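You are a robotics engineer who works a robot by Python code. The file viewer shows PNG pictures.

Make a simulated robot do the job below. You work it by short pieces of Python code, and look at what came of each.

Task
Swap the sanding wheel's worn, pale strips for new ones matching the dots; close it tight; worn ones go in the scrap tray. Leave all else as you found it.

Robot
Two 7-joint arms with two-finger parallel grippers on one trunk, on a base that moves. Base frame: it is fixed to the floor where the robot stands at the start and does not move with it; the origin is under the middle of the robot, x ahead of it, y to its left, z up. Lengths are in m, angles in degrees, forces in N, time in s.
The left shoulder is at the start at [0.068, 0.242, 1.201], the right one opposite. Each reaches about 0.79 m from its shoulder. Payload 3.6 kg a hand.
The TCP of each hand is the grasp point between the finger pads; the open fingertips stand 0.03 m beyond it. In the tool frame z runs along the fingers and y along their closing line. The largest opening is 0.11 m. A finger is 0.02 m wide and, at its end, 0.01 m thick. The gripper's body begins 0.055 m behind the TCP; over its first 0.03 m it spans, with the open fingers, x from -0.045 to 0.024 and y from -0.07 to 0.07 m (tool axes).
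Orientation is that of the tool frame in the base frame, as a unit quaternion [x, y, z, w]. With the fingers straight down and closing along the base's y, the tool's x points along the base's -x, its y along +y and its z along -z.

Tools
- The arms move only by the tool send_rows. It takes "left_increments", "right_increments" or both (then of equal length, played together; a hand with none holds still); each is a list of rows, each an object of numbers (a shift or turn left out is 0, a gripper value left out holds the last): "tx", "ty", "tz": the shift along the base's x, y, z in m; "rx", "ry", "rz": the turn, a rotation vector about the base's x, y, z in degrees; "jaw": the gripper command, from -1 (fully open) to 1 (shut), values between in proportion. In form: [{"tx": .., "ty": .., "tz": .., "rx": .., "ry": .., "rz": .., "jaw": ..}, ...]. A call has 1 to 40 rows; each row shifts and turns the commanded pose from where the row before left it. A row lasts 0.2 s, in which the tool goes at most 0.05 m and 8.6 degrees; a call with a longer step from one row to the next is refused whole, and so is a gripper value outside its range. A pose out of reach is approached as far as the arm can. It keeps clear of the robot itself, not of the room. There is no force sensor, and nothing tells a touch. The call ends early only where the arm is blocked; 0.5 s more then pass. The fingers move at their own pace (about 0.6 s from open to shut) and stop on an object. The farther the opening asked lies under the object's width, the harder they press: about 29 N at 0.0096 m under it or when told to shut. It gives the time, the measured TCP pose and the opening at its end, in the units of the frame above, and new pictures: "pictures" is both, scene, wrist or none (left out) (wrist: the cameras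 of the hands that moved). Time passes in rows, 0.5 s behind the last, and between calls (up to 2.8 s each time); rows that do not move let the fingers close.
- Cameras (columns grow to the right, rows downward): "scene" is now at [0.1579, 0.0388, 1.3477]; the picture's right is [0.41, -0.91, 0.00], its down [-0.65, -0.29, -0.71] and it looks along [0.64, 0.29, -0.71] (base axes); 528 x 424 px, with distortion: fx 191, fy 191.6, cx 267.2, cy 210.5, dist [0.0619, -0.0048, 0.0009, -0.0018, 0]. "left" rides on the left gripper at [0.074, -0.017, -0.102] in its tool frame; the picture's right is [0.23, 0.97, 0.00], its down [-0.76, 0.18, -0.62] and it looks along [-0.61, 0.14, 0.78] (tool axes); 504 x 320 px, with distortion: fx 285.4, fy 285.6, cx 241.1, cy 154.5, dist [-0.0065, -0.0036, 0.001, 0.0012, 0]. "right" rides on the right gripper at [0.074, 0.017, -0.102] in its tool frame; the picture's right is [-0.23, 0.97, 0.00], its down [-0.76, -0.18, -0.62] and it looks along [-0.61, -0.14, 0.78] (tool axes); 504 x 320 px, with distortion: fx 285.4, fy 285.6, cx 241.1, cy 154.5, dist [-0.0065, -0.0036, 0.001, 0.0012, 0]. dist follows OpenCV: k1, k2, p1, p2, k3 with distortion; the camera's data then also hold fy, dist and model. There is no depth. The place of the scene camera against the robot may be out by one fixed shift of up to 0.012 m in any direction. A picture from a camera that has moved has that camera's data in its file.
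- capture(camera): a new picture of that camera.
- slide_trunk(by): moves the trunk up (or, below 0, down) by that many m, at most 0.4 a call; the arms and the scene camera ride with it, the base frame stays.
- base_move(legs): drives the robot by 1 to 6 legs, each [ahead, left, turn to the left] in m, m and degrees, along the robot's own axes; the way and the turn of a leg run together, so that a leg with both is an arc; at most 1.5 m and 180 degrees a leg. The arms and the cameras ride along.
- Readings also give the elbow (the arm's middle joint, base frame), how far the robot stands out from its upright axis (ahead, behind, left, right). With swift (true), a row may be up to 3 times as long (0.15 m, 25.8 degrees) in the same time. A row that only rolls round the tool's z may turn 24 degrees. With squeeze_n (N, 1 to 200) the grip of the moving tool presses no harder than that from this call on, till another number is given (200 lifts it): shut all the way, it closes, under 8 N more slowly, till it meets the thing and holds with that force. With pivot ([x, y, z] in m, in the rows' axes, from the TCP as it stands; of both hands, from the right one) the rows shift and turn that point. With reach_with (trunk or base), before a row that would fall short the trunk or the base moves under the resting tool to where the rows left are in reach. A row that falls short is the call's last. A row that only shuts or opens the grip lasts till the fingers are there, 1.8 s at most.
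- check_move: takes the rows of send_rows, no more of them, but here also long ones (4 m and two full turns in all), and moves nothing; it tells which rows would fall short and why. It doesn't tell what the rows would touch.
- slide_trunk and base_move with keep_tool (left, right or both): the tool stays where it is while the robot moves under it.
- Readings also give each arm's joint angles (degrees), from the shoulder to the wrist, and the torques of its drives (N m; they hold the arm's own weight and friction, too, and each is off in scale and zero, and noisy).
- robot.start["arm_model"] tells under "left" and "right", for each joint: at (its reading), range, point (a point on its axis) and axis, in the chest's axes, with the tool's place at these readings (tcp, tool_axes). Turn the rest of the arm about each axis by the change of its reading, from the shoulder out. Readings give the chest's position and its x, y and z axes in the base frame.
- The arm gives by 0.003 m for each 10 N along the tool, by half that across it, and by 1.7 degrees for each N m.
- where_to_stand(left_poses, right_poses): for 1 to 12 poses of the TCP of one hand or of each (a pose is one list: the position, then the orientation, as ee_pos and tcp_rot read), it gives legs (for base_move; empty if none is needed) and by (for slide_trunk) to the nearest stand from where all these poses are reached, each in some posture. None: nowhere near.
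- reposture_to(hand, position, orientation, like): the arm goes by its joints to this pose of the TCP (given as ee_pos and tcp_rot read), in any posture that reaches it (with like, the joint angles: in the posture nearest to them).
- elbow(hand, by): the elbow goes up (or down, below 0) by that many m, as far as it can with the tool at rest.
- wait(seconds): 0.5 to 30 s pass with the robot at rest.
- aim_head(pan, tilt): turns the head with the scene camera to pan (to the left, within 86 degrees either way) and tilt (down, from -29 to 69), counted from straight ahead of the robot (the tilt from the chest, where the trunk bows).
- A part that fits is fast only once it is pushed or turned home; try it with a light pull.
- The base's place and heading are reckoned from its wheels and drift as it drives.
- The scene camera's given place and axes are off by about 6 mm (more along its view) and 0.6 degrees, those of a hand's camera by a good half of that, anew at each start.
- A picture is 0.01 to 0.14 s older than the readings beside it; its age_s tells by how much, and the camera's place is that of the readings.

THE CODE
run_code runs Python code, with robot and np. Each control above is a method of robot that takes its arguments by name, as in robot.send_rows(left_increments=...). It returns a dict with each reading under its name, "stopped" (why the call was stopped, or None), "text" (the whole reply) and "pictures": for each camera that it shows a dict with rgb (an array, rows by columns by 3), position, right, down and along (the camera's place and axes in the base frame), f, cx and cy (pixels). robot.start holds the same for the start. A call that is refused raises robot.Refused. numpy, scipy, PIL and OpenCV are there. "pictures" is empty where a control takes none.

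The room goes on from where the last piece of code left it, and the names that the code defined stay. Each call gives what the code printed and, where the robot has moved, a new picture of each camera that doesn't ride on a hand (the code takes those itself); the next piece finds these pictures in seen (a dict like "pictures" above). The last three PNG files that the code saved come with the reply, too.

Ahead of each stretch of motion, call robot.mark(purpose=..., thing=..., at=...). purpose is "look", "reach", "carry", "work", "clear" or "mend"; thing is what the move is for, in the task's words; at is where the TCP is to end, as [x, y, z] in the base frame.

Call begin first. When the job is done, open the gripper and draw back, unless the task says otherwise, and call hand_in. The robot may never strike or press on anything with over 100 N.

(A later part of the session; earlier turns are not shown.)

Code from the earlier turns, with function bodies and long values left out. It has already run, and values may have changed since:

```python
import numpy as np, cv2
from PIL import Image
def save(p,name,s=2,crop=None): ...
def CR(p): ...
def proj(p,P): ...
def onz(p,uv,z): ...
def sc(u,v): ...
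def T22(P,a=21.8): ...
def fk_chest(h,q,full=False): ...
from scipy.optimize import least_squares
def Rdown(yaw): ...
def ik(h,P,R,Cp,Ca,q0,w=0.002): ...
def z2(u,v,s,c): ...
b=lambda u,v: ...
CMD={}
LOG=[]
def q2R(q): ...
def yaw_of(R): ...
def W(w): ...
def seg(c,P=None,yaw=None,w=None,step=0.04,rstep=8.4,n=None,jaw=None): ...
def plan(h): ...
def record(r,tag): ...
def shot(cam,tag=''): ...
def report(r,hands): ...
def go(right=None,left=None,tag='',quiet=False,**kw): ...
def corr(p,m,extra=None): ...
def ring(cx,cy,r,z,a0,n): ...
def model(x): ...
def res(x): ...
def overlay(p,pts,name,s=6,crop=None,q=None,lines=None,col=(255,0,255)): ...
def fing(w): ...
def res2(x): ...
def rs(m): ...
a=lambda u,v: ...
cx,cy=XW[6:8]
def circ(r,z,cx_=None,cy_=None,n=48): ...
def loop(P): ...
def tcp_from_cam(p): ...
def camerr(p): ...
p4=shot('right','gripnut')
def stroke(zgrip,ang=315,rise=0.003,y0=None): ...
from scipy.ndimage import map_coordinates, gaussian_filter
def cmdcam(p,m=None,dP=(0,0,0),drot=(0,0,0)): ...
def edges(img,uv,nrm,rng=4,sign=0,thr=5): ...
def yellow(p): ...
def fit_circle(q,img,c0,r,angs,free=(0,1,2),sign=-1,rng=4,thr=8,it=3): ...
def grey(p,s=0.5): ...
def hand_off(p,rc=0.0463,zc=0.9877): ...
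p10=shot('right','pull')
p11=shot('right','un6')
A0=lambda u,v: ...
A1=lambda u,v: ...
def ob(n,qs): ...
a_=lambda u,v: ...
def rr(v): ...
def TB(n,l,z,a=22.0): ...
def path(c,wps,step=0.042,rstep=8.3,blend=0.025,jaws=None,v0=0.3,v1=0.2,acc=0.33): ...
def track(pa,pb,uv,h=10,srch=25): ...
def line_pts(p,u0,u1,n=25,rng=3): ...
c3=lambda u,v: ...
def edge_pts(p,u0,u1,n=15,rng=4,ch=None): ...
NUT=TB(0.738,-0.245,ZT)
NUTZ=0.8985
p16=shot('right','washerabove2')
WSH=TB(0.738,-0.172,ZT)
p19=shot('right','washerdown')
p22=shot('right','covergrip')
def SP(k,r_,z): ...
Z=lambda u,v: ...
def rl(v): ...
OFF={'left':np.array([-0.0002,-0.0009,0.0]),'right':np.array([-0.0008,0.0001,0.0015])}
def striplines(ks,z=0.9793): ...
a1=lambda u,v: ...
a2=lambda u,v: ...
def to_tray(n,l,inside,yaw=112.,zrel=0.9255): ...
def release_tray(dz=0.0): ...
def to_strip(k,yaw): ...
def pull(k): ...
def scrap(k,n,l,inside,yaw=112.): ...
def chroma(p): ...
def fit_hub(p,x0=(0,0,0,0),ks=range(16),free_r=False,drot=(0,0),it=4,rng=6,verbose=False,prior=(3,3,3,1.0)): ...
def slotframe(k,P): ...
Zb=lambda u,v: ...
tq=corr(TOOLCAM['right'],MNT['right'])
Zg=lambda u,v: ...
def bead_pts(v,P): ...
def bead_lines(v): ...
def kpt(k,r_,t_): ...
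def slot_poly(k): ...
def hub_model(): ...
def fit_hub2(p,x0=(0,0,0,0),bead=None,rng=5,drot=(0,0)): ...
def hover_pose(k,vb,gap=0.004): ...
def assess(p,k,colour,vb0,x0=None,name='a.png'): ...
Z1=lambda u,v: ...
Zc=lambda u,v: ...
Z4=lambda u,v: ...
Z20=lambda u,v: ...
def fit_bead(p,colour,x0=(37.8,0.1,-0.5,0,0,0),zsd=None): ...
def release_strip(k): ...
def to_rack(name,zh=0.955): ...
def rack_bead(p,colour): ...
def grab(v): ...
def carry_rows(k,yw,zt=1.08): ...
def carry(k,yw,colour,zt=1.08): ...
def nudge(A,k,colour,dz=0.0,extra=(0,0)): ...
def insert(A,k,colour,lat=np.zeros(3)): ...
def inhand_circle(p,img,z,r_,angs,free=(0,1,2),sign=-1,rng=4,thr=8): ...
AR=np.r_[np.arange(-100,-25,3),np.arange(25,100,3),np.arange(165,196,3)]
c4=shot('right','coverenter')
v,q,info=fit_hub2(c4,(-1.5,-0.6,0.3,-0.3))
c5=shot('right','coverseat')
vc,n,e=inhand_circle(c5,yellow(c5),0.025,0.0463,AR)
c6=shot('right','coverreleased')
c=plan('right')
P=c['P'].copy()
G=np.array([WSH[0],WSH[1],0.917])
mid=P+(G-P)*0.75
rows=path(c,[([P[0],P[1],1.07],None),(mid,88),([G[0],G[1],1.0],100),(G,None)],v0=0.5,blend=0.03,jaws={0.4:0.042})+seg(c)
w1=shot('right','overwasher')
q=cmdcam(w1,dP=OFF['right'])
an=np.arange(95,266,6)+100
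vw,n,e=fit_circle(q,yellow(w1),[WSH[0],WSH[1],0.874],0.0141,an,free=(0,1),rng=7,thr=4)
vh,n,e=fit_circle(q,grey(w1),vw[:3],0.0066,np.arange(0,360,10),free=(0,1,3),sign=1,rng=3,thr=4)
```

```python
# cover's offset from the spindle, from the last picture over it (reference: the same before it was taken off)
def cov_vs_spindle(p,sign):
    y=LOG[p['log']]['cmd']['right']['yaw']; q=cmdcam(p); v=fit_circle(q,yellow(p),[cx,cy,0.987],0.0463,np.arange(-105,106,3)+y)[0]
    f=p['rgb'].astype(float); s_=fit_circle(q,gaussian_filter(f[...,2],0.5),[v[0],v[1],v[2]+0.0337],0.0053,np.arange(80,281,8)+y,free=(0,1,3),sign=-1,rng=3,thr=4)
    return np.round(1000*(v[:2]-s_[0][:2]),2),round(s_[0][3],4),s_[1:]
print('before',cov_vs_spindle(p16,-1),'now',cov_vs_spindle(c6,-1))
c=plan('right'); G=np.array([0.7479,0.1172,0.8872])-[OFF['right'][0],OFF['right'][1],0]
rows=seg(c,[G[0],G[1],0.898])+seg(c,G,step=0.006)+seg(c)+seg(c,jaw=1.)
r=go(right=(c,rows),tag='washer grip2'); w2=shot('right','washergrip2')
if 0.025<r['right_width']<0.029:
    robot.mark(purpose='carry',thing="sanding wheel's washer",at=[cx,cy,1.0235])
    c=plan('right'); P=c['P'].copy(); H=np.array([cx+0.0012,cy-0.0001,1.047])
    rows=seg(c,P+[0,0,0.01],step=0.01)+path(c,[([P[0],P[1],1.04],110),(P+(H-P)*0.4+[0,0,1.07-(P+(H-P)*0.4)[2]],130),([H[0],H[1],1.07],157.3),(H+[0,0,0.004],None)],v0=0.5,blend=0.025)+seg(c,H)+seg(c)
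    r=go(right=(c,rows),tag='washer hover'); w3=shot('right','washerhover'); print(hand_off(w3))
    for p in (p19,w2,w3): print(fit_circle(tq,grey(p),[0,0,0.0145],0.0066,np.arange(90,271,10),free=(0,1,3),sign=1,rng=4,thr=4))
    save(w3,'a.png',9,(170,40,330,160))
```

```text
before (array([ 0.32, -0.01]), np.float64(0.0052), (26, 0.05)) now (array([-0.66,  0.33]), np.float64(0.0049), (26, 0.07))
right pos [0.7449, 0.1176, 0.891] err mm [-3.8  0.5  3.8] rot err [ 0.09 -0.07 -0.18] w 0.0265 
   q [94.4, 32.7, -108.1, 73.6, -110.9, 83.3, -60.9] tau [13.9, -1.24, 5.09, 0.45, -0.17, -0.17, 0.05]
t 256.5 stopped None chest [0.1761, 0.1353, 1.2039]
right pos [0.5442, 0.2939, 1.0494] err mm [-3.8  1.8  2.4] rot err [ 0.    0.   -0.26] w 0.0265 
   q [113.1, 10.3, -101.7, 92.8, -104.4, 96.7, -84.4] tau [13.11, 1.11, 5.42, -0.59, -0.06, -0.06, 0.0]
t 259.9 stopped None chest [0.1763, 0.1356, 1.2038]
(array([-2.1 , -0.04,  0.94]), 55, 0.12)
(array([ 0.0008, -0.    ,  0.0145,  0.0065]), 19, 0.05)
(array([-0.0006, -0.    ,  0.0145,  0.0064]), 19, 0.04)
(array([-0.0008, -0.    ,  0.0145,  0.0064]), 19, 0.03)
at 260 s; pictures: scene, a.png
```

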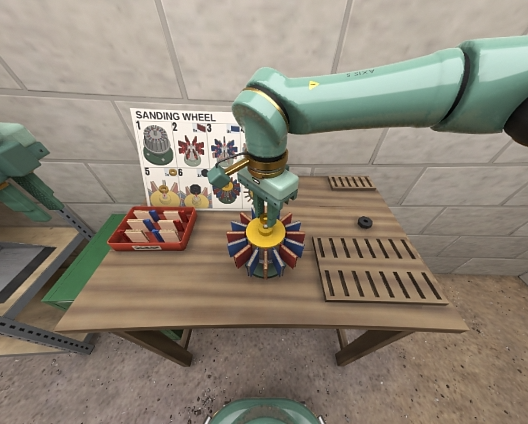

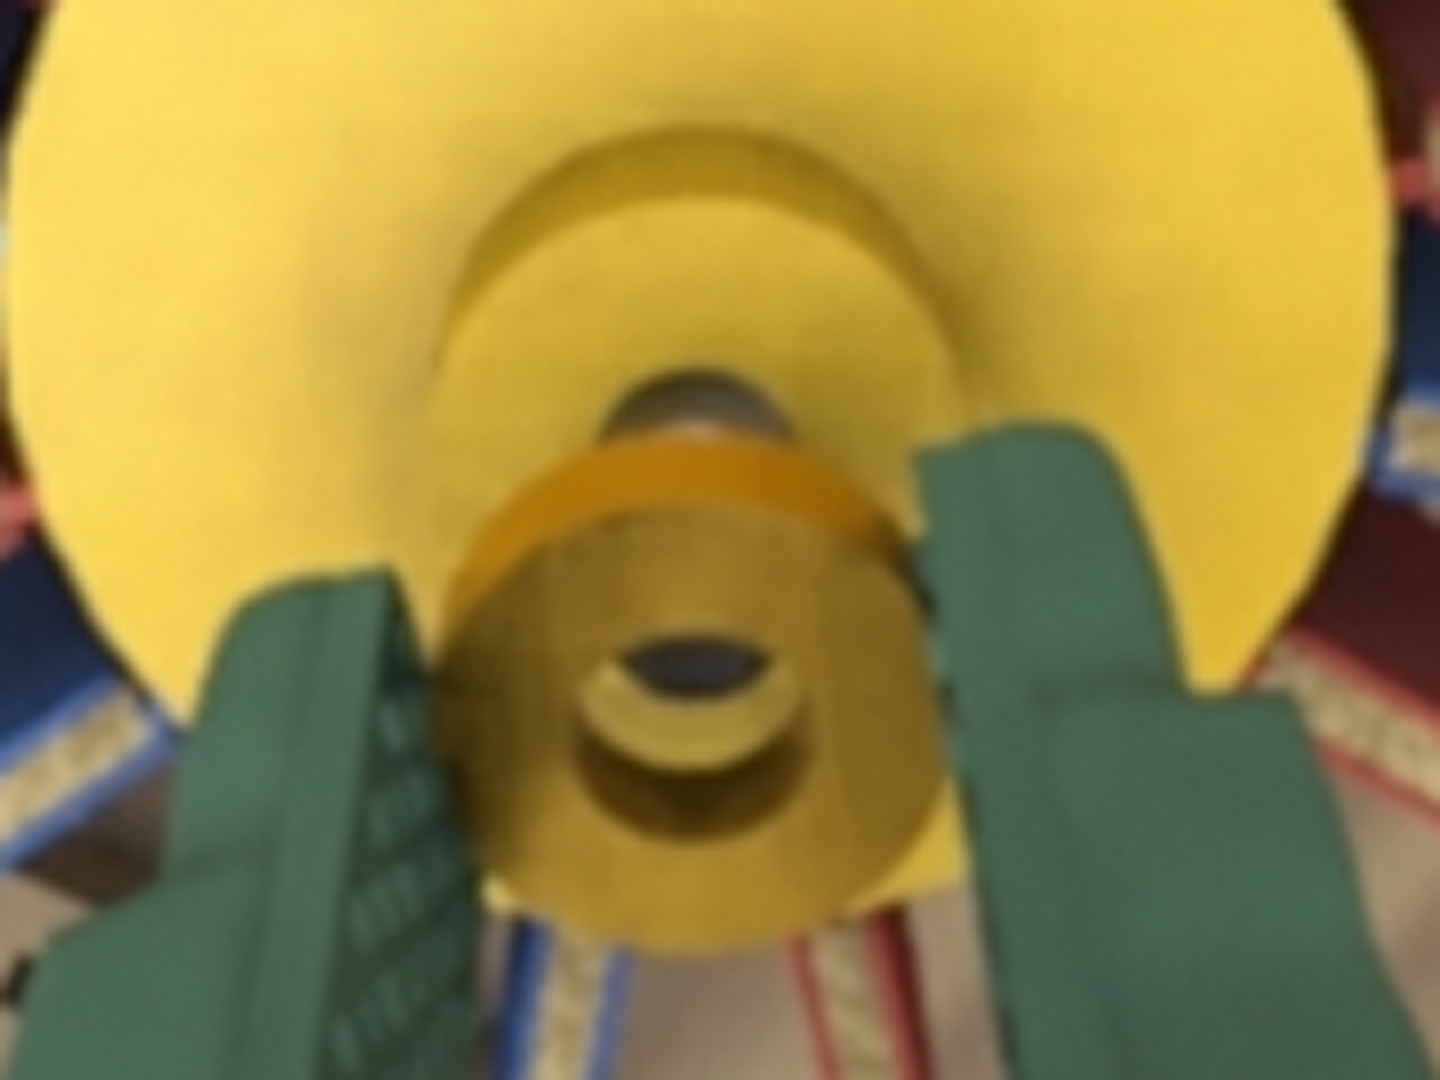

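```python
f=w3['rgb'].astype(float); G_=grey(w3)
vo=fit_circle(tq,G_,[-0.0008,0,0.0145],0.0141,np.r_[np.arange(-45,46,5)],free=(0,),sign=0,rng=2,thr=2); print('near top edge',vo)
Zw=lambda u,v:z2(u,v,9,(170,40))
for z in (0.0135,0.0145,0.0155): print(z,'outer near/far/left',[np.round(1000*onz(tq,Zw(*u),z)[:2],2).tolist() for u in [(695,503),(695,955),(440,730)]],'hole near/far',[np.round(1000*onz(tq,Zw(*u),z)[:2],2).tolist() for u in [(693,635),(693,840),(575,738),(810,738)]])
zs=1.047+0.00094-1.0214
vs=fit_circle(tq,G_,[-0.001,0,zs],0.0052,np.arange(140,225,6),free=(0,1),sign=1,rng=4,thr=5); print('spindle in tool',vs)
vb_=fit_circle(tq,G_,[-0.0008,0,0.0225],0.0065,np.arange(115,250,6),free=(0,1),sign=-1,rng=3,thr=5); print('hole bottom in tool',vb_)
print('shift needed mm',1000*(CMD['right']['R']@np.r_[vs[0][:2]-vb_[0][:2],0]))
```

```text
near top edge (array([-0.0008,  0.    ,  0.0145,  0.0141]), 17, 0.25)
0.0135 outer near/far/left [[13.3, 3.27], [-13.88, -2.81], [3.59, -12.63]] hole near/far [[6.08, 1.55], [-6.26, -1.21], [1.49, -5.85], [-1.35, 6.2]]
0.0145 outer near/far/left [[12.8, 3.17], [-14.61, -2.96], [3.01, -12.87]] hole near/far [[5.52, 1.44], [-6.93, -1.35], [0.89, -6.02], [-1.98, 6.13]]
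0.0155 outer near/far/left [[12.3, 3.08], [-15.34, -3.11], [2.43, -13.1]] hole near/far [[4.96, 1.33], [-7.59, -1.49], [0.29, -6.2], [-2.6, 6.05]]
spindle in tool (array([-0.0004,  0.0004,  0.0265,  0.0052]), 15, 0.04)
hole bottom in tool (array([-0.001 , -0.0002,  0.0225,  0.0065]), 23, 0.04)
shift needed mm [-0.295   0.7277  0.    ]
at 260 s; pictures: none, as the robot has not moved
```

```python
robot.mark(purpose='work',thing="sanding wheel's washer (onto the spindle)",at=[cx,cy,1.0235])
c=plan('right'); P=c['P']+[0.0003,0.0004,0]
rows=seg(c,[P[0],P[1],1.046])+seg(c,[P[0],P[1],1.0375],step=0.003)+seg(c)
r=go(right=(c,rows),tag='washer enter'); w4=shot('right','washerenter'); print(hand_off(w4)); save(w4,'a.png',7,(170,40,330,160))
```

```text
right pos [0.5467, 0.2931, 1.0391] err mm [-1.6  0.6  1.6] rot err [ 0.    0.   -0.26] w 0.0265 
   q [112.2, 10.4, -102.3, 92.8, -105.0, 95.9, -84.0] tau [13.59, 0.86, 5.85, -0.05, -0.13, -0.08, -0.01]
t 261.0 stopped None chest [0.1764, 0.1355, 1.2038]
(array([-1.76, -0.64,  2.  ]), 58, 0.16)
at 261 s; pictures: scene, a.png
```

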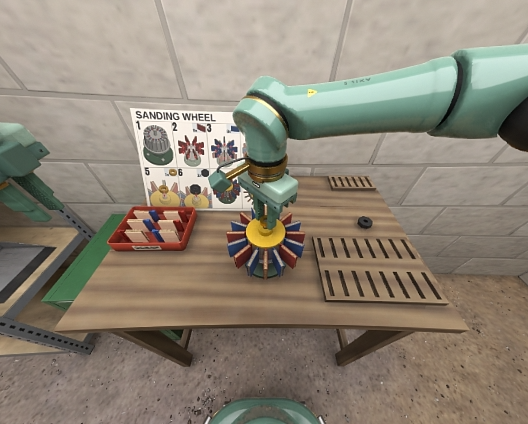

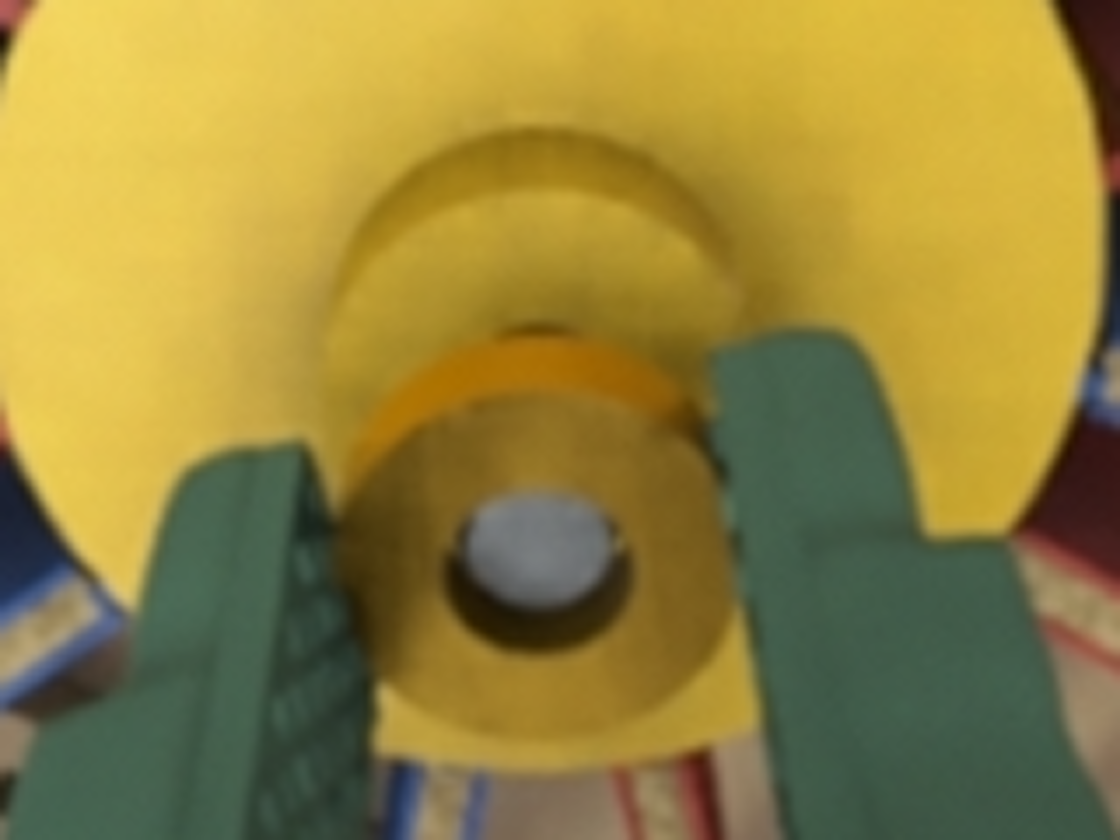

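```python
c=plan('right'); P=c['P'].copy(); rows=seg(c,[P[0],P[1],1.0205],step=0.0045)+seg(c)
r=go(right=(c,rows),tag='washer seat'); w5=shot('right','washerseat'); off=hand_off(w5); print(off,'actual z',c['P'][2]+off[0][2]/1000)
if c['P'][2]+off[0][2]/1000<1.0245:
    robot.mark(purpose='clear',thing="sanding wheel's washer",at=[cx,cy,1.055])
    c=plan('right'); rows=seg(c,w=0.042)+seg(c,[P[0],P[1],1.055],step=0.018)
    r=go(right=(c,rows),tag='washer released',quiet=True); w6=shot('right','washerreleased'); save(w6,'b.png',6,(160,10,330,150))
    robot.mark(purpose='reach',thing="sanding wheel's nut",at=[NUT[0],NUT[1],NUTZ])
    c=plan('right'); P=c['P'].copy(); G=np.array([NUT[0],NUT[1],0.93]); mid=P+(G-P)*0.7; mid[2]=1.045
    rows=path(c,[([P[0],P[1],1.07],None),(mid,173),([G[0],G[1],1.0],179.7),(G,None)],v0=0.5,blend=0.03,jaws={0.4:0.054})+seg(c)
    print(robot.check_move(right_increments=rows)['text'])
    r=go(right=(c,rows),tag='over nut'); n1=shot('right','overnut')
def fit_oct(q,img,x0,free=(0,1,2,3),edges_az=None,rng=5,sign=0,thr=2.5):
    """top face of the nut: centre x,y,z and the angle of a corner"""
    v=np.array(x0,float); free=list(free); ap=0.0191
    def pts(v,d=0,sh=0):
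        o=[]
        for j in (range(8) if edges_az is None else edges_az):
            a_=np.radians(v[3]+22.5+45*j); u=np.array([np.cos(a_),np.sin(a_),0]); w_=np.array([-u[1],u[0],0])
            o+=[v[:3]+u*(ap+d)+w_*(s_+sh) for s_ in np.linspace(-0.0055,0.0055,6)]
        return np.array(o)
    for i in range(4):
        uv=proj(q,pts(v)); tg=proj(q,pts(v,0,1e-4))-uv; n=np.c_[tg[:,1],-tg[:,0]]; n/=np.linalg.norm(n,axis=1)[:,None]
        n*=np.sign(np.sum(n*(proj(q,pts(v,1e-4))-uv),1))[:,None]; e,ok=edges(img,uv,n,rng,sign,thr)
        def fn(y):
            w=v.copy(); w[free]=y; return np.sum((proj(q,pts(w))-e)*n,1)[ok]
        s=least_squares(fn,v[free],loss='cauchy',f_scale=0.4,x_scale=np.array([.001,.001,.001,1])[free]); v[free]=s.x; rng=max(1.75,rng/1.6)
    return v,int(ok.sum()),round(float(np.median(abs(s.fun))),2)
q=cmdcam(n1,dP=OFF['right']); vn,n,e=fit_oct(q,grey(n1),[NUT[0],NUT[1],0.888,22.2]); print(vn,vn[:2]-NUT[:2],n,e)
overlay(n1,None,'a.png',5,(130,20,370,170),q,[loop(ring(vn[0],vn[1],0.0207,vn[2],vn[3],8))])
```

```text
right pos [0.5453, 0.2937, 1.0236] err mm [-3.   1.2  3.1] rot err [ 0.09 -0.13 -0.37] w 0.0265 
   q [110.5, 10.2, -103.1, 93.0, -106.1, 94.3, -82.8] tau [12.13, -0.57, 4.83, -0.82, 0.12, -0.04, -0.09]
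t 262.1 stopped None chest [0.1761, 0.1352, 1.2039]
(array([-1.09, -0.86,  2.59]), 67, 0.22) actual z 1.02309
every row is in reach
right pos [0.7726, 0.0508, 0.9318] err mm [-3.4  1.5  1.8] rot err [ 0.12  0.23 -0.27] w 0.0543 
   q [103.2, 40.5, -115.2, 75.1, -103.7, 83.5, -149.4] tau [14.57, -0.55, 5.25, -0.11, -0.12, -0.09, 0.07]
t 266.5 stopped None chest [0.1764, 0.1354, 1.2038]
[ 0.7771  0.0487  0.8816 23.6895] [ 0.001  -0.0006] 26 0.11
at 267 s; pictures: scene, b.png, a.png
```

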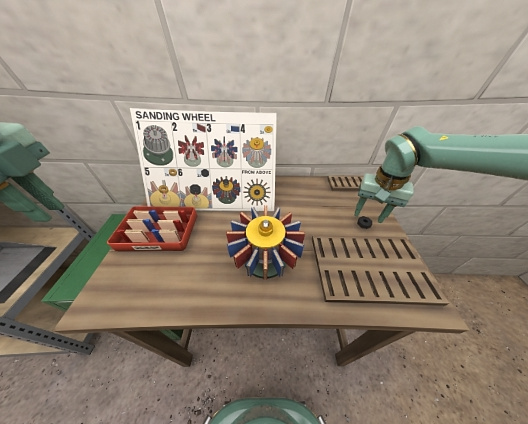

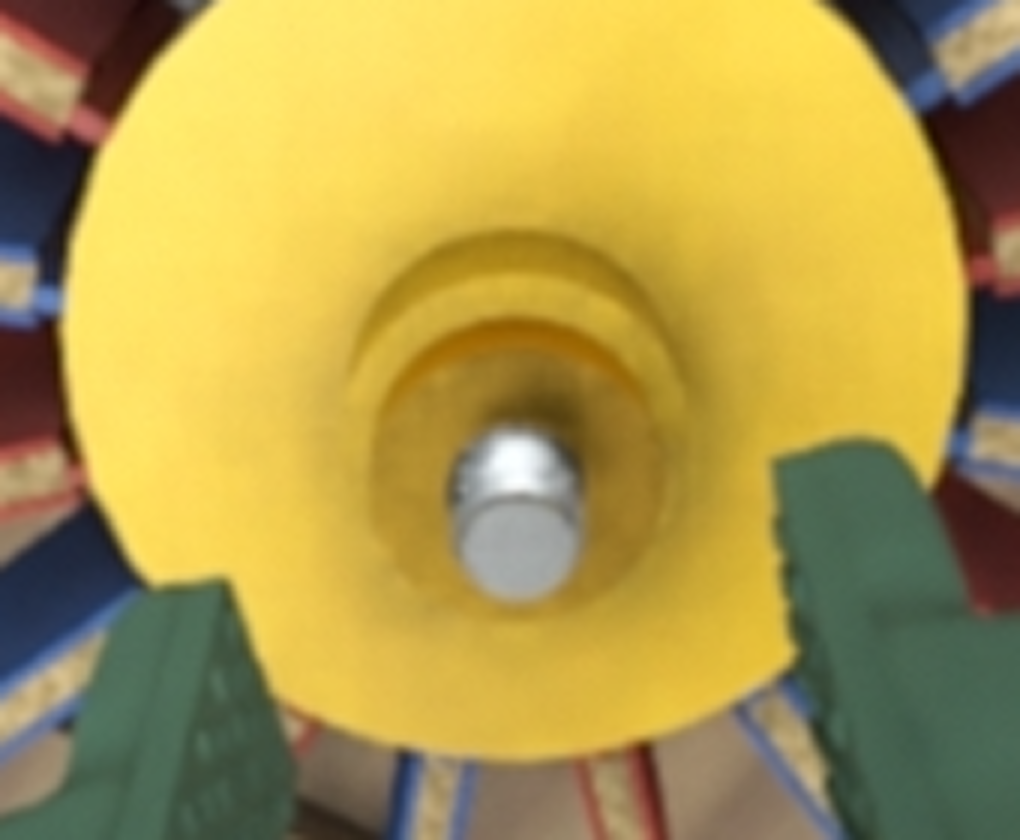

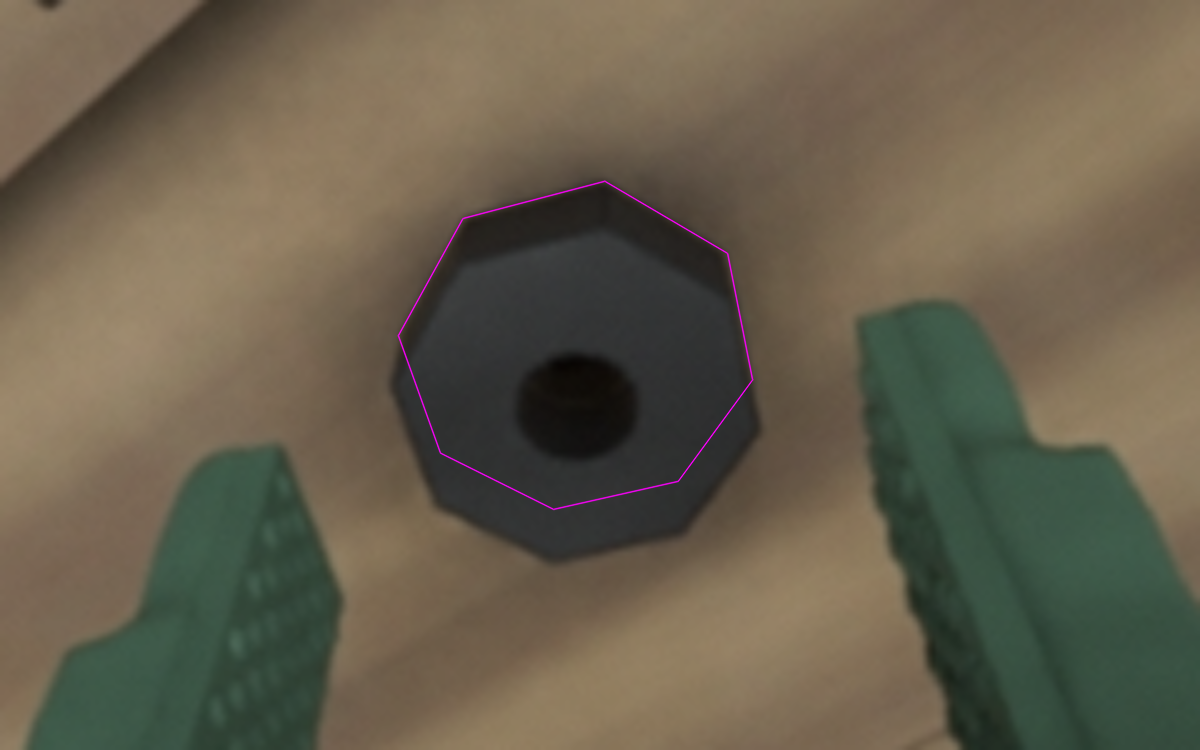

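```python
uv=np.array([z2(*u,5,(130,20)) for u in [(603,228),(726,300),(762,430),(686,533),(553,563),(437,505),(390,383),(458,267)]])
def octfit(q,uv,x0):
    pa=proj(q,ring(x0[0],x0[1],0.0207,x0[2],x0[3],8)); pa+=uv.mean(0)-pa.mean(0); ia=[int(np.argmin(np.linalg.norm(pa-u,axis=1))) for u in uv]
    s=least_squares(lambda v:(proj(q,ring(v[0],v[1],0.0207,v[2],v[3],8)[ia])-uv).ravel(),x0,x_scale=[.001,.001,.001,1]); return s.x,np.sqrt(np.mean(s.fun**2))
vn,e=octfit(q,uv,[NUT[0],NUT[1],0.888,22.2]); print(vn,vn[:2]-NUT[:2],e)
print('with z fixed',np.mean([onz(q,u,0.8885) for u in uv],0)[:2]-NUT[:2])
print('first grip, nut top in tool',fit_circle(tq,grey(p4),[0,0,0.0097],0.0067,np.arange(70,291,8),free=(0,1,3),sign=1,rng=3,thr=1.5))
```

```text
[ 0.7786  0.0482  0.8908 24.2565] [ 0.0026 -0.0011] 0.45671328207900563
with z fixed [ 0.0038 -0.0013]
first grip, nut top in tool (array([-0.0003,  0.0001,  0.0097,  0.0069]), 28, 0.11)
at 267 s; pictures: none, as the robot has not moved
```

```python
c=plan('right'); G=np.array([NUT[0]+0.0035,NUT[1]-0.0012,0.8975])
rows=seg(c,[G[0],G[1],0.915],181.6)+seg(c,G,step=0.009)+seg(c)+seg(c,jaw=1.)
r=go(right=(c,rows),tag='nut grip2'); n2=shot('right','nutgrip2')
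if 0.036<r['right_width']<0.0395:
    robot.mark(purpose='carry',thing="sanding wheel's nut",at=[cx,cy,1.05])
    c=plan('right'); P=c['P'].copy(); H=np.array([cx+0.0018,cy+0.0001,1.0565])
    rows=seg(c,P+[0,0,0.01],step=0.01)+path(c,[([P[0],P[1],1.04],183),(P+(H-P)*0.45+[0,0,1.08-(P+(H-P)*0.45)[2]],200),([H[0],H[1],1.08],228),(H+[0,0,0.004],None)],v0=0.5,blend=0.025)+seg(c,H)+seg(c)
    ck=robot.check_move(right_increments=rows)['text']; print(ck)
    if 'every row' in ck:
        r=go(right=(c,rows),tag='nut hover'); n3=shot('right','nuthover'); print(hand_off(n3))
        Image.fromarray(np.hstack([overlay(p,None,None,7,(195,30,305,170)) for p in (p11,n3)])).save('a.png')
```

```text
right pos [0.7759, 0.0487, 0.8989] err mm [-3.6  0.6  1.4] rot err [-0.01  0.46 -0.22] w 0.0379 
   q [99.1, 39.4, -115.0, 72.0, -103.5, 80.1, -151.5] tau [13.22, -0.46, 4.35, 0.06, -0.05, 0.1, 0.04]
t 268.9 stopped None chest [0.1763, 0.1354, 1.2038]
every row is in reach
right pos [0.5452, 0.2931, 1.0571] err mm [-3.4  0.8  0.6] rot err [-0.15  0.06 -0.2 ] w 0.0379 
   q [116.3, 9.7, -104.3, 92.3, -100.0, 94.5, -155.5] tau [13.57, 1.49, 5.58, -1.09, -0.08, 0.06, 0.01]
t 272.7 stopped None chest [0.1764, 0.1355, 1.2038]
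(array([-2.88, -0.04, -0.78]), 53, 0.15)
at 273 s; pictures: scene, a.png
```

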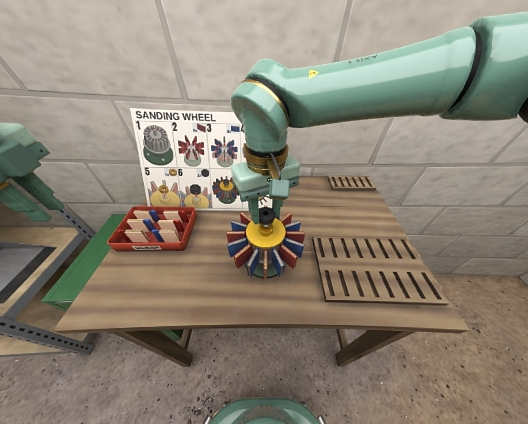

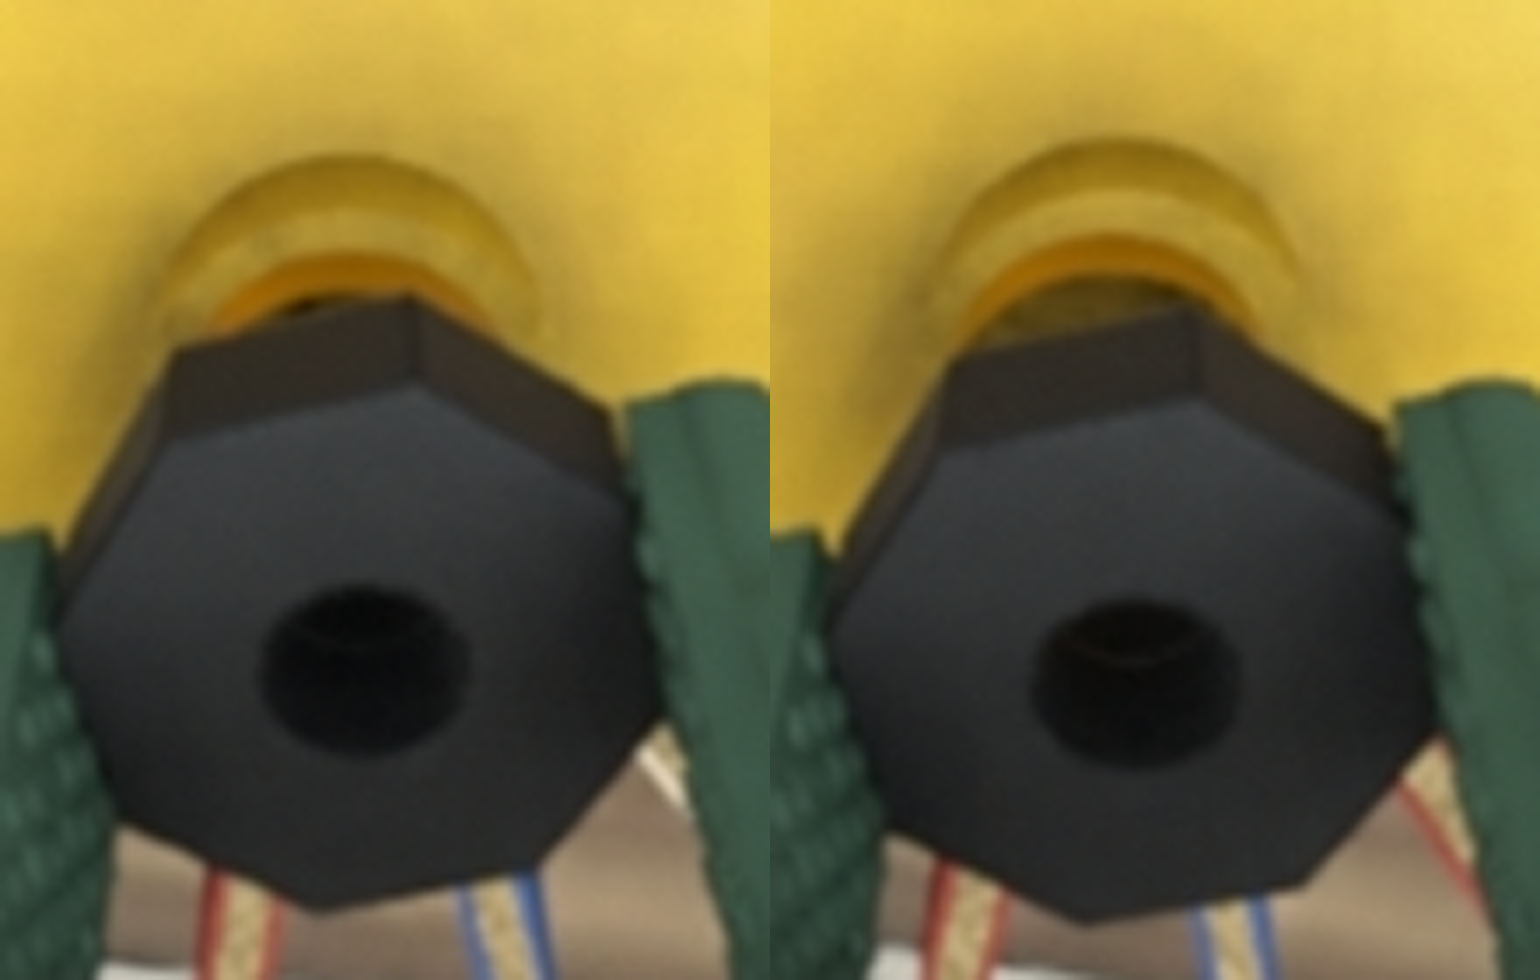

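```python
rows_=[];rhs=[]
for p in (c6,w6):
    d=cov_vs_spindle(p,-1); y=np.radians(LOG[p['log']]['cmd']['right']['yaw']-13); u=np.array([np.sin(y),-np.cos(y)])
    y2=np.radians(LOG[p['log']]['cmd']['right']['yaw']); cam=Rdown(np.degrees(y2))@np.array([0.074,0.017,0]); u=np.array([-cam[1],cam[0]]); u/=np.linalg.norm(u)
    print(d,u@d[0]); rows_.append(u); rhs.append(u@d[0])
CO=np.linalg.solve(np.array(rows_),np.array(rhs)); print('cover offset from spindle',CO)
def nut_in_hand(p,z=0.0092): 
    return fit_circle(tq,grey(p),[-0.0005,0,z],0.0069,np.arange(0,360,8),free=(0,1,3),sign=1,rng=3,thr=1.2)
print(nut_in_hand(p4,0.0097),nut_in_hand(n3))
off=hand_off(n3)[0]; c=CMD['right']; nh=nut_in_hand(n3)[0]
ERR=(c['P'][:2]-[cx,cy])*1000+off[:2]+CO+(c['R']@np.r_[nh[:2],0])[:2]*1000; print('nut - spindle mm',ERR,'hand z',c['P'][2]+off[2]/1000)
```

```text
(array([-0.66,  0.33]), np.float64(0.0049), (26, 0.07)) 0.6286734768867412
(array([-0.16, -0.23]), np.float64(0.0051), (26, 0.08)) 0.28015026968427414
cover offset from spindle [-0.8106  0.2364]
(array([-0.0001,  0.0002,  0.0097,  0.007 ]), 43, 0.16) (array([-0.0006,  0.0002,  0.0092,  0.0068]), 45, 0.19)
nut - spindle mm [-1.6137  0.8722] hand z 1.05572
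at 273 s; pictures: none, as the robot has not moved
```

```python
robot.mark(purpose='work',thing="sanding wheel's nut (screw on)",at=[cx,cy,1.040])
def nut_state(p):
    off=hand_off(p)[0]; c=LOG[p['log']]['cmd']['right']; nh=nut_in_hand(p)[0]
    e=(c['P'][:2]-[cx,cy])*1000+off[:2]+CO+(c['R']@np.r_[nh[:2],0])[:2]*1000
    print('nut - spindle',np.round(e,2),'hand off',off,'hand z',round(c['P'][2]+off[2]/1000,4),'in hand',np.round(1000*nh[:2],2)); return e,off
c=plan('right'); rows=seg(c,c['P']+np.r_[-0.85*ERR/1000,-0.001])+seg(c)
r=go(right=(c,rows),tag='nut centre',quiet=True); n4=shot('right','nutcentre'); e,off=nut_state(n4)
if np.linalg.norm(e)<0.9:
    c=plan('right'); P=c['P']+np.r_[-0.6*e/1000,0]; rows=seg(c,[P[0],P[1],1.0435],step=0.003)+seg(c)
    r=go(right=(c,rows),tag='nut on'); n5=shot('right','nuton'); nut_state(n5)
    Image.fromarray(np.hstack([overlay(p,None,None,7,(195,30,305,170)) for p in (p10,n5)])).save('a.png')
```

```text
nut - spindle [0.81 0.62] hand off [-1.86  0.45 -0.39] hand z 1.0551 in hand [-0.63  0.16]
at 273 s; pictures: scene
```

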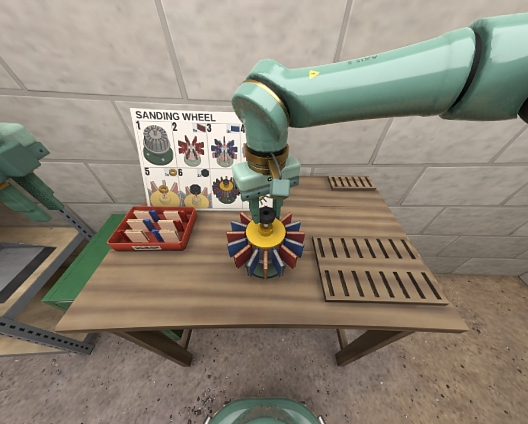

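```python
c=plan('right'); P=c['P']+np.r_[-0.65*e/1000,0]; rows=seg(c,[P[0],P[1],1.0545])+seg(c,[P[0],P[1],1.0435],step=0.003)+seg(c)
r=go(right=(c,rows),tag='nut on'); n5=shot('right','nuton'); e,off=nut_state(n5)
Image.fromarray(np.hstack([overlay(p,None,None,7,(195,30,305,170)) for p in (p10,n5)])).save('a.png')
```

```text
right pos [0.5462, 0.2931, 1.048] err mm [-3.2  1.9  4.5] rot err [-0.1  -0.05 -0.2 ] w 0.0379 
   q [115.4, 9.8, -104.8, 92.6, -100.6, 93.5, -154.9] tau [10.5, 0.83, 2.83, 0.13, 0.11, 0.21, -0.04]
t 274.5 stopped None chest [0.175, 0.1351, 1.2025]
nut - spindle [-0.57  0.14] hand off [-2.57  0.45  3.35] hand z 1.0468 in hand [-0.48  0.21]
at 275 s; pictures: scene, a.png
```

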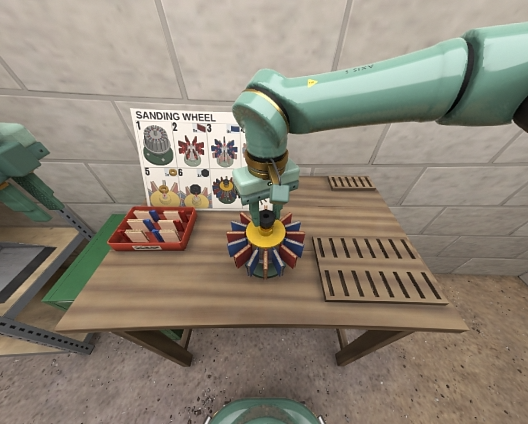

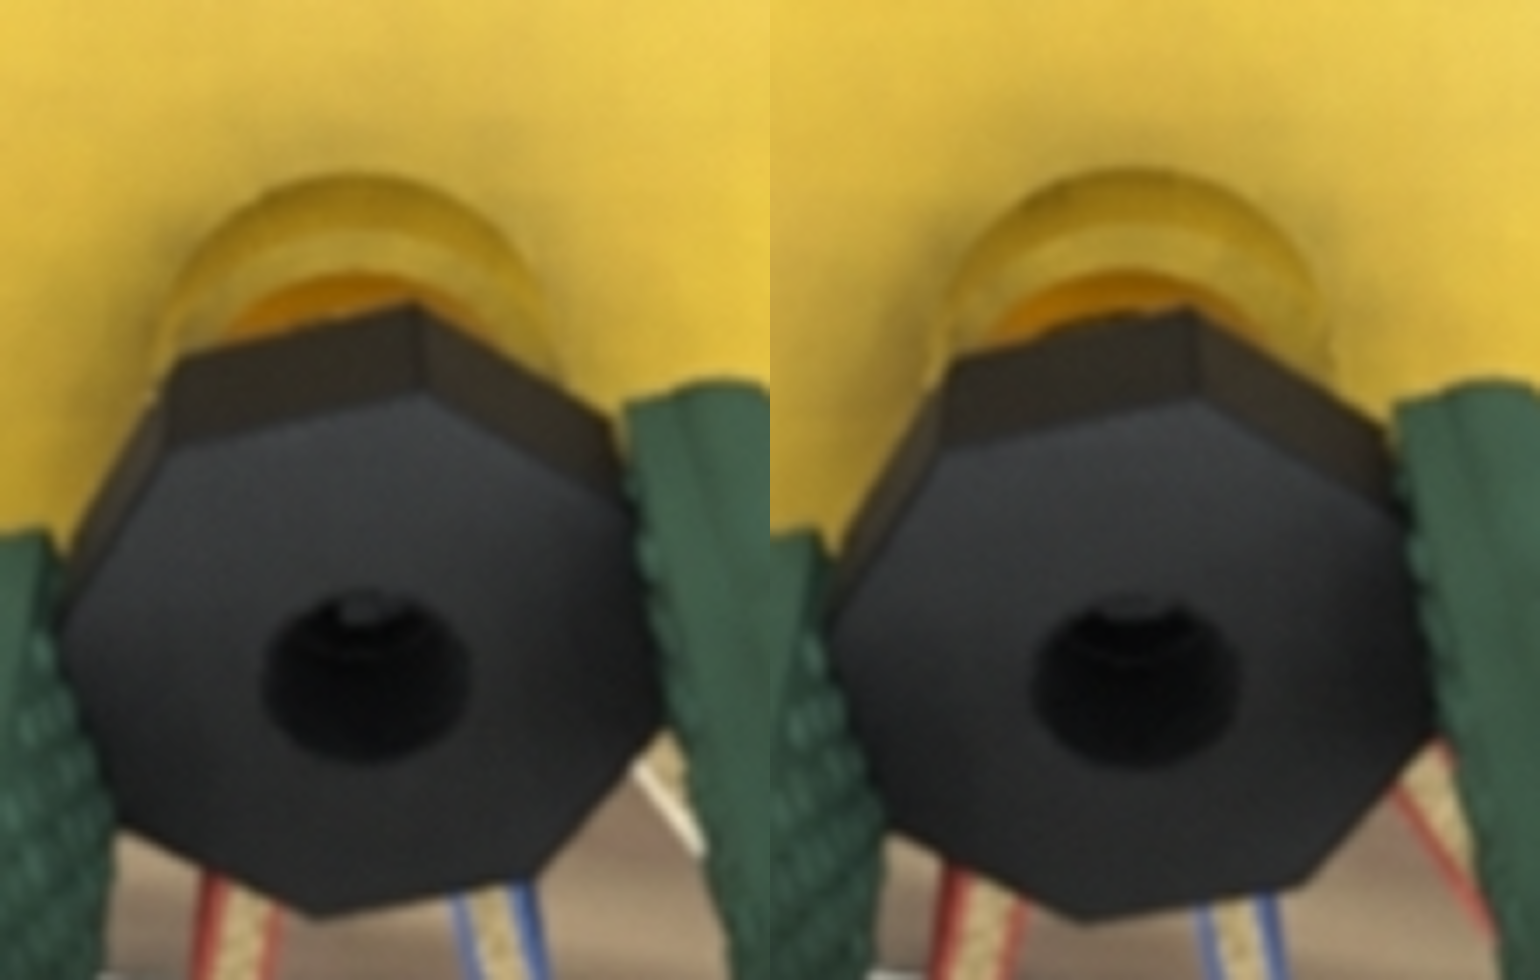

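```python
c=plan('right'); P=c['P']+[-0.0004,0.0003,0]
rows=seg(c,P,c['yaw']-30,rstep=7.5)+seg(c,yaw=228-315,rstep=15)+seg(c)
r=go(right=(c,rows),tag='screw1'); n6=shot('right','screw1'); e,off=nut_state(n6); save(n6,'a.png',4,(80,0,400,250))
```

```text
right pos [0.5463, 0.2931, 1.0456] err mm [-2.7  1.6  2.1] rot err [-0.32 -0.17 -0.25] w 0.0379 
   q [93.4, 10.4, -78.3, 92.7, -138.6, 126.5, 146.2] tau [10.48, -1.81, 4.05, 1.05, 0.05, 0.21, 0.13]
t 279.6 stopped None chest [0.1754, 0.1349, 1.202]
nut - spindle [-0.39  0.1 ] hand off [-1.64 -0.05  1.81] hand z 1.0453 in hand [-0.66  0.15]
at 280 s; pictures: scene, a.png
```

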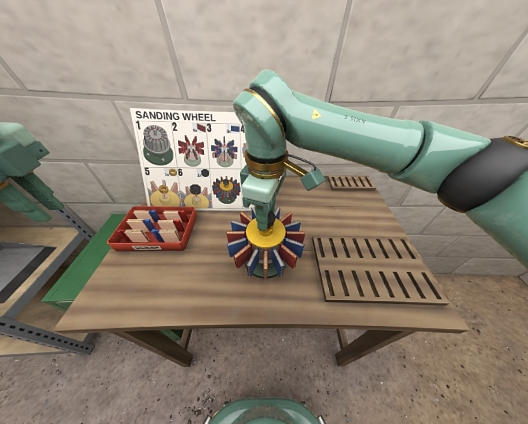

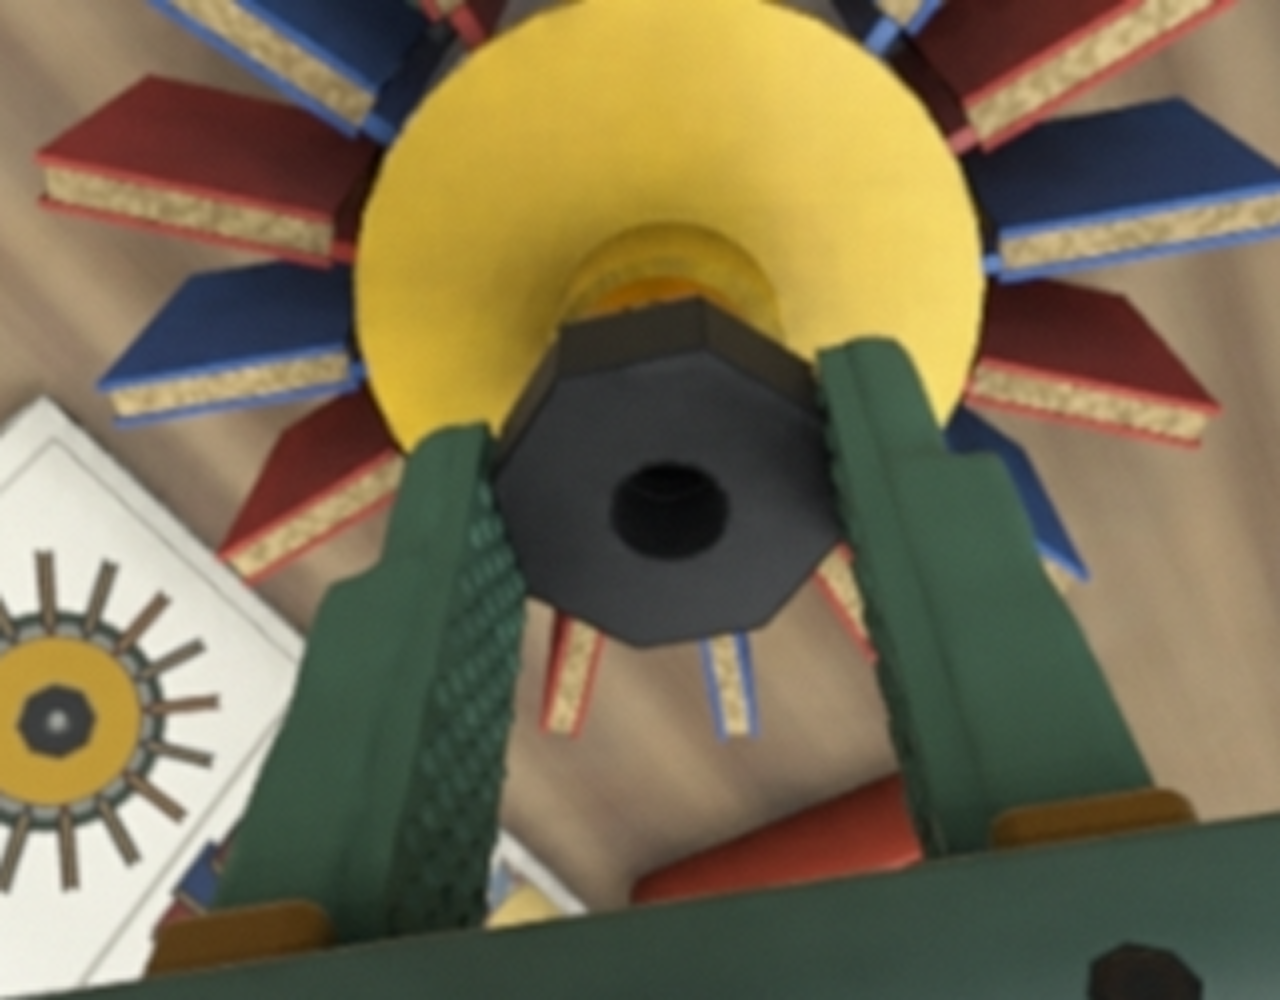

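```python
import inspect
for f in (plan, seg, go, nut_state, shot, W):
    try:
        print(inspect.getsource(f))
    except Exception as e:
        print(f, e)
print(CMD)
p=shot('right'); save(p,'n0',2)
try:
    nut_state(p)
except Exception as e: print(e)
```

```text
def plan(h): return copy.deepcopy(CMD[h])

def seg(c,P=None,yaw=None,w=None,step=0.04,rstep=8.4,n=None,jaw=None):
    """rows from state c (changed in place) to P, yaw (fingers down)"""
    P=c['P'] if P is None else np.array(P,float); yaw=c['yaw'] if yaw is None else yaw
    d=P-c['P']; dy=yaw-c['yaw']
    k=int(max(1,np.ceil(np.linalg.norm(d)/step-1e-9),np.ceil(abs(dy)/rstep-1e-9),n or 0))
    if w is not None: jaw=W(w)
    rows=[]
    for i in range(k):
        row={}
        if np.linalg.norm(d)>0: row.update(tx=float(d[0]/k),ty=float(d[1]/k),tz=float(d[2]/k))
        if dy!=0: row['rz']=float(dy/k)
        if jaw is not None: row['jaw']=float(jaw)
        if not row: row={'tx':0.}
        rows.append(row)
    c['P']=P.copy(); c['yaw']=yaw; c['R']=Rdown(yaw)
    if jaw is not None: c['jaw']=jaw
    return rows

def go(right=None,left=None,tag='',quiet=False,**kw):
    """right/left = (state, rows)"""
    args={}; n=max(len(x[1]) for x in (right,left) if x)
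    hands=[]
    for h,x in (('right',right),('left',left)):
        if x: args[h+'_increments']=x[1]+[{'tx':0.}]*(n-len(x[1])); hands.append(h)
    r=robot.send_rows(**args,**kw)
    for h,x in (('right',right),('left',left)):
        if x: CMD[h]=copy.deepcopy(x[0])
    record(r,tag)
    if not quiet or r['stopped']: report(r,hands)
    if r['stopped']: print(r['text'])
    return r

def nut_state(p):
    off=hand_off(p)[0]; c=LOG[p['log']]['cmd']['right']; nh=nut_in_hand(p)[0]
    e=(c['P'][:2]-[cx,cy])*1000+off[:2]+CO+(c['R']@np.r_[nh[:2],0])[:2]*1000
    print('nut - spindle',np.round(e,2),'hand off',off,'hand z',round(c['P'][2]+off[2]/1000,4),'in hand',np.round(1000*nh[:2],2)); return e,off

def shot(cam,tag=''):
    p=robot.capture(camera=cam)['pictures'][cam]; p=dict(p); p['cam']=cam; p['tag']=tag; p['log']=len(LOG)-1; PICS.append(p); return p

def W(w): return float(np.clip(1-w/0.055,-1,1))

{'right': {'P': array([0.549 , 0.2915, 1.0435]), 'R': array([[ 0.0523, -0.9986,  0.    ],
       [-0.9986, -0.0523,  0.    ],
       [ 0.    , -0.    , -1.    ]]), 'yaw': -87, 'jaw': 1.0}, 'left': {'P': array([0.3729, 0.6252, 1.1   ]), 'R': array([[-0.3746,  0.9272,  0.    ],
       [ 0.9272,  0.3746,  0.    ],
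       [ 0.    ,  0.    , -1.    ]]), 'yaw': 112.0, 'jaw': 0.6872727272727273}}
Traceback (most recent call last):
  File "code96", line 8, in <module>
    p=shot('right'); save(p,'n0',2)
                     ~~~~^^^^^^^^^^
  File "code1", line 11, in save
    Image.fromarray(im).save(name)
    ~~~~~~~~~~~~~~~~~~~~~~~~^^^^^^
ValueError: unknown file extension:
at 280 s; pictures: none, as the robot has not moved
```

```python
save(p,'n0.png',2)
nut_state(p)
for L in LOG[-6:]:
    print({k:(v if k!='cmd' else v['right']) for k,v in L.items() if k in('tag','cmd','t')})
```

```text
nut - spindle [-0.41  0.1 ] hand off [-1.66 -0.06  1.83] hand z 1.0453 in hand [-0.67  0.15]
{'tag': 'over nut', 'cmd': {'P': array([0.776 , 0.0493, 0.93  ]), 'R': array([[-1.    ,  0.0052,  0.    ],
       [ 0.0052,  1.    ,  0.    ],
       [ 0.    ,  0.    , -1.    ]]), 'yaw': 179.7, 'jaw': 0.018181818181818188}}
{'tag': 'nut grip2', 'cmd': {'P': array([0.7795, 0.0481, 0.8975]), 'R': array([[-0.9996, -0.0279,  0.    ],
       [-0.0279,  0.9996,  0.    ],
       [ 0.    ,  0.    , -1.    ]]), 'yaw': 181.6, 'jaw': 1.0}}
{'tag': 'nut hover', 'cmd': {'P': array([0.5486, 0.2923, 1.0565]), 'R': array([[-0.6691, -0.7431,  0.    ],
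       [-0.7431,  0.6691,  0.    ],
       [ 0.    ,  0.    , -1.    ]]), 'yaw': 228.0, 'jaw': 1.0}}
{'tag': 'nut centre', 'cmd': {'P': array([0.55  , 0.2916, 1.0555]), 'R': array([[-0.6691, -0.7431,  0.    ],
       [-0.7431,  0.6691,  0.    ],
       [ 0.    ,  0.    , -1.    ]]), 'yaw': 228.0, 'jaw': 1.0}}
{'tag': 'nut on', 'cmd': {'P': array([0.5494, 0.2912, 1.0435]), 'R': array([[-0.6691, -0.7431,  0.    ],
       [-0.7431,  0.6691,  0.    ],
       [ 0.    ,  0.    , -1.    ]]), 'yaw': 228.0, 'jaw': 1.0}}
{'tag': 'screw1', 'cmd': {'P': array([0.549 , 0.2915, 1.0435]), 'R': array([[ 0.0523, -0.9986,  0.    ],
       [-0.9986, -0.0523,  0.    ],
       [ 0.    , -0.    , -1.    ]]), 'yaw': -87, 'jaw': 1.0}}
at 280 s; pictures: n0.png
```

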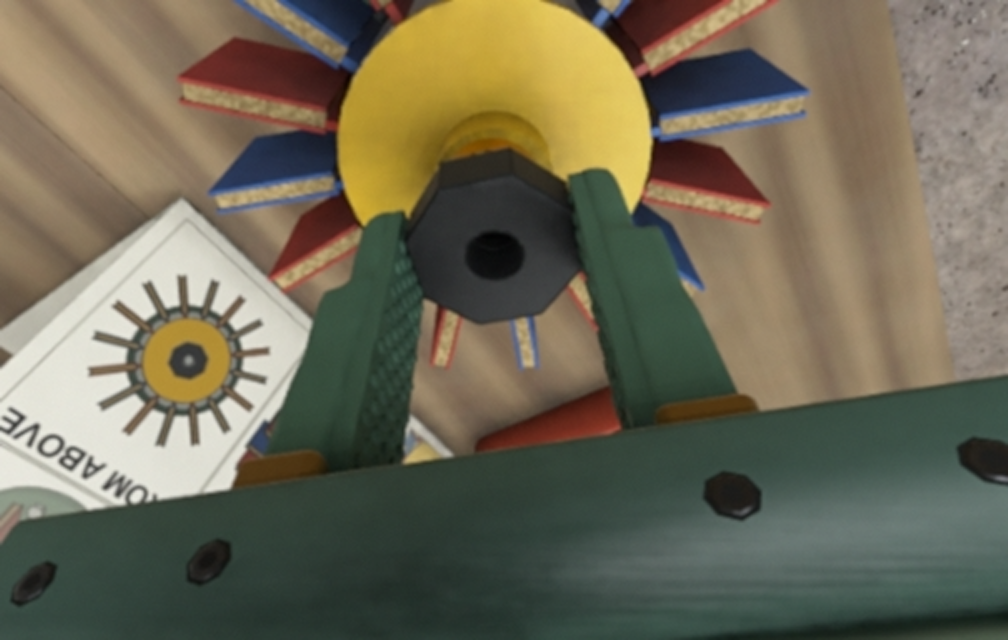

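```python
robot.mark(purpose='work',thing="sanding wheel's nut (screw on)",at=[0.549,0.2915,1.0422])
def rollback_grip(z,yaw=228,tag=''):
    c=plan('right')
    rows=seg(c,w=0.054)
    rows+=seg(c,P=[0.5494,0.2912,z],yaw=yaw,rstep=22.5)
    rows+=seg(c)
    rows+=seg(c,jaw=1.0)
    return go(right=(c,rows),tag=tag)
r=rollback_grip(1.0440,tag='regrip2')
p=shot('right'); nut_state(p); save(p,'n1.png',2)
```

```text
right pos [0.5464, 0.2928, 1.0441] err mm [-3.   1.6  0.1] rot err [0.06 0.15 0.01] w 0.0379 
   q [115.4, 10.0, -105.1, 93.0, -100.3, 92.7, -154.7] tau [12.26, 0.58, 4.35, -0.47, 0.01, 0.45, -0.01]
t 284.2 stopped None chest [0.1762, 0.1361, 1.202]
nut - spindle [0.48 1.21] hand off [-2.33  0.97 -1.01] hand z 1.043 in hand [-1.43 -0.09]
at 284 s; pictures: scene, n1.png
```

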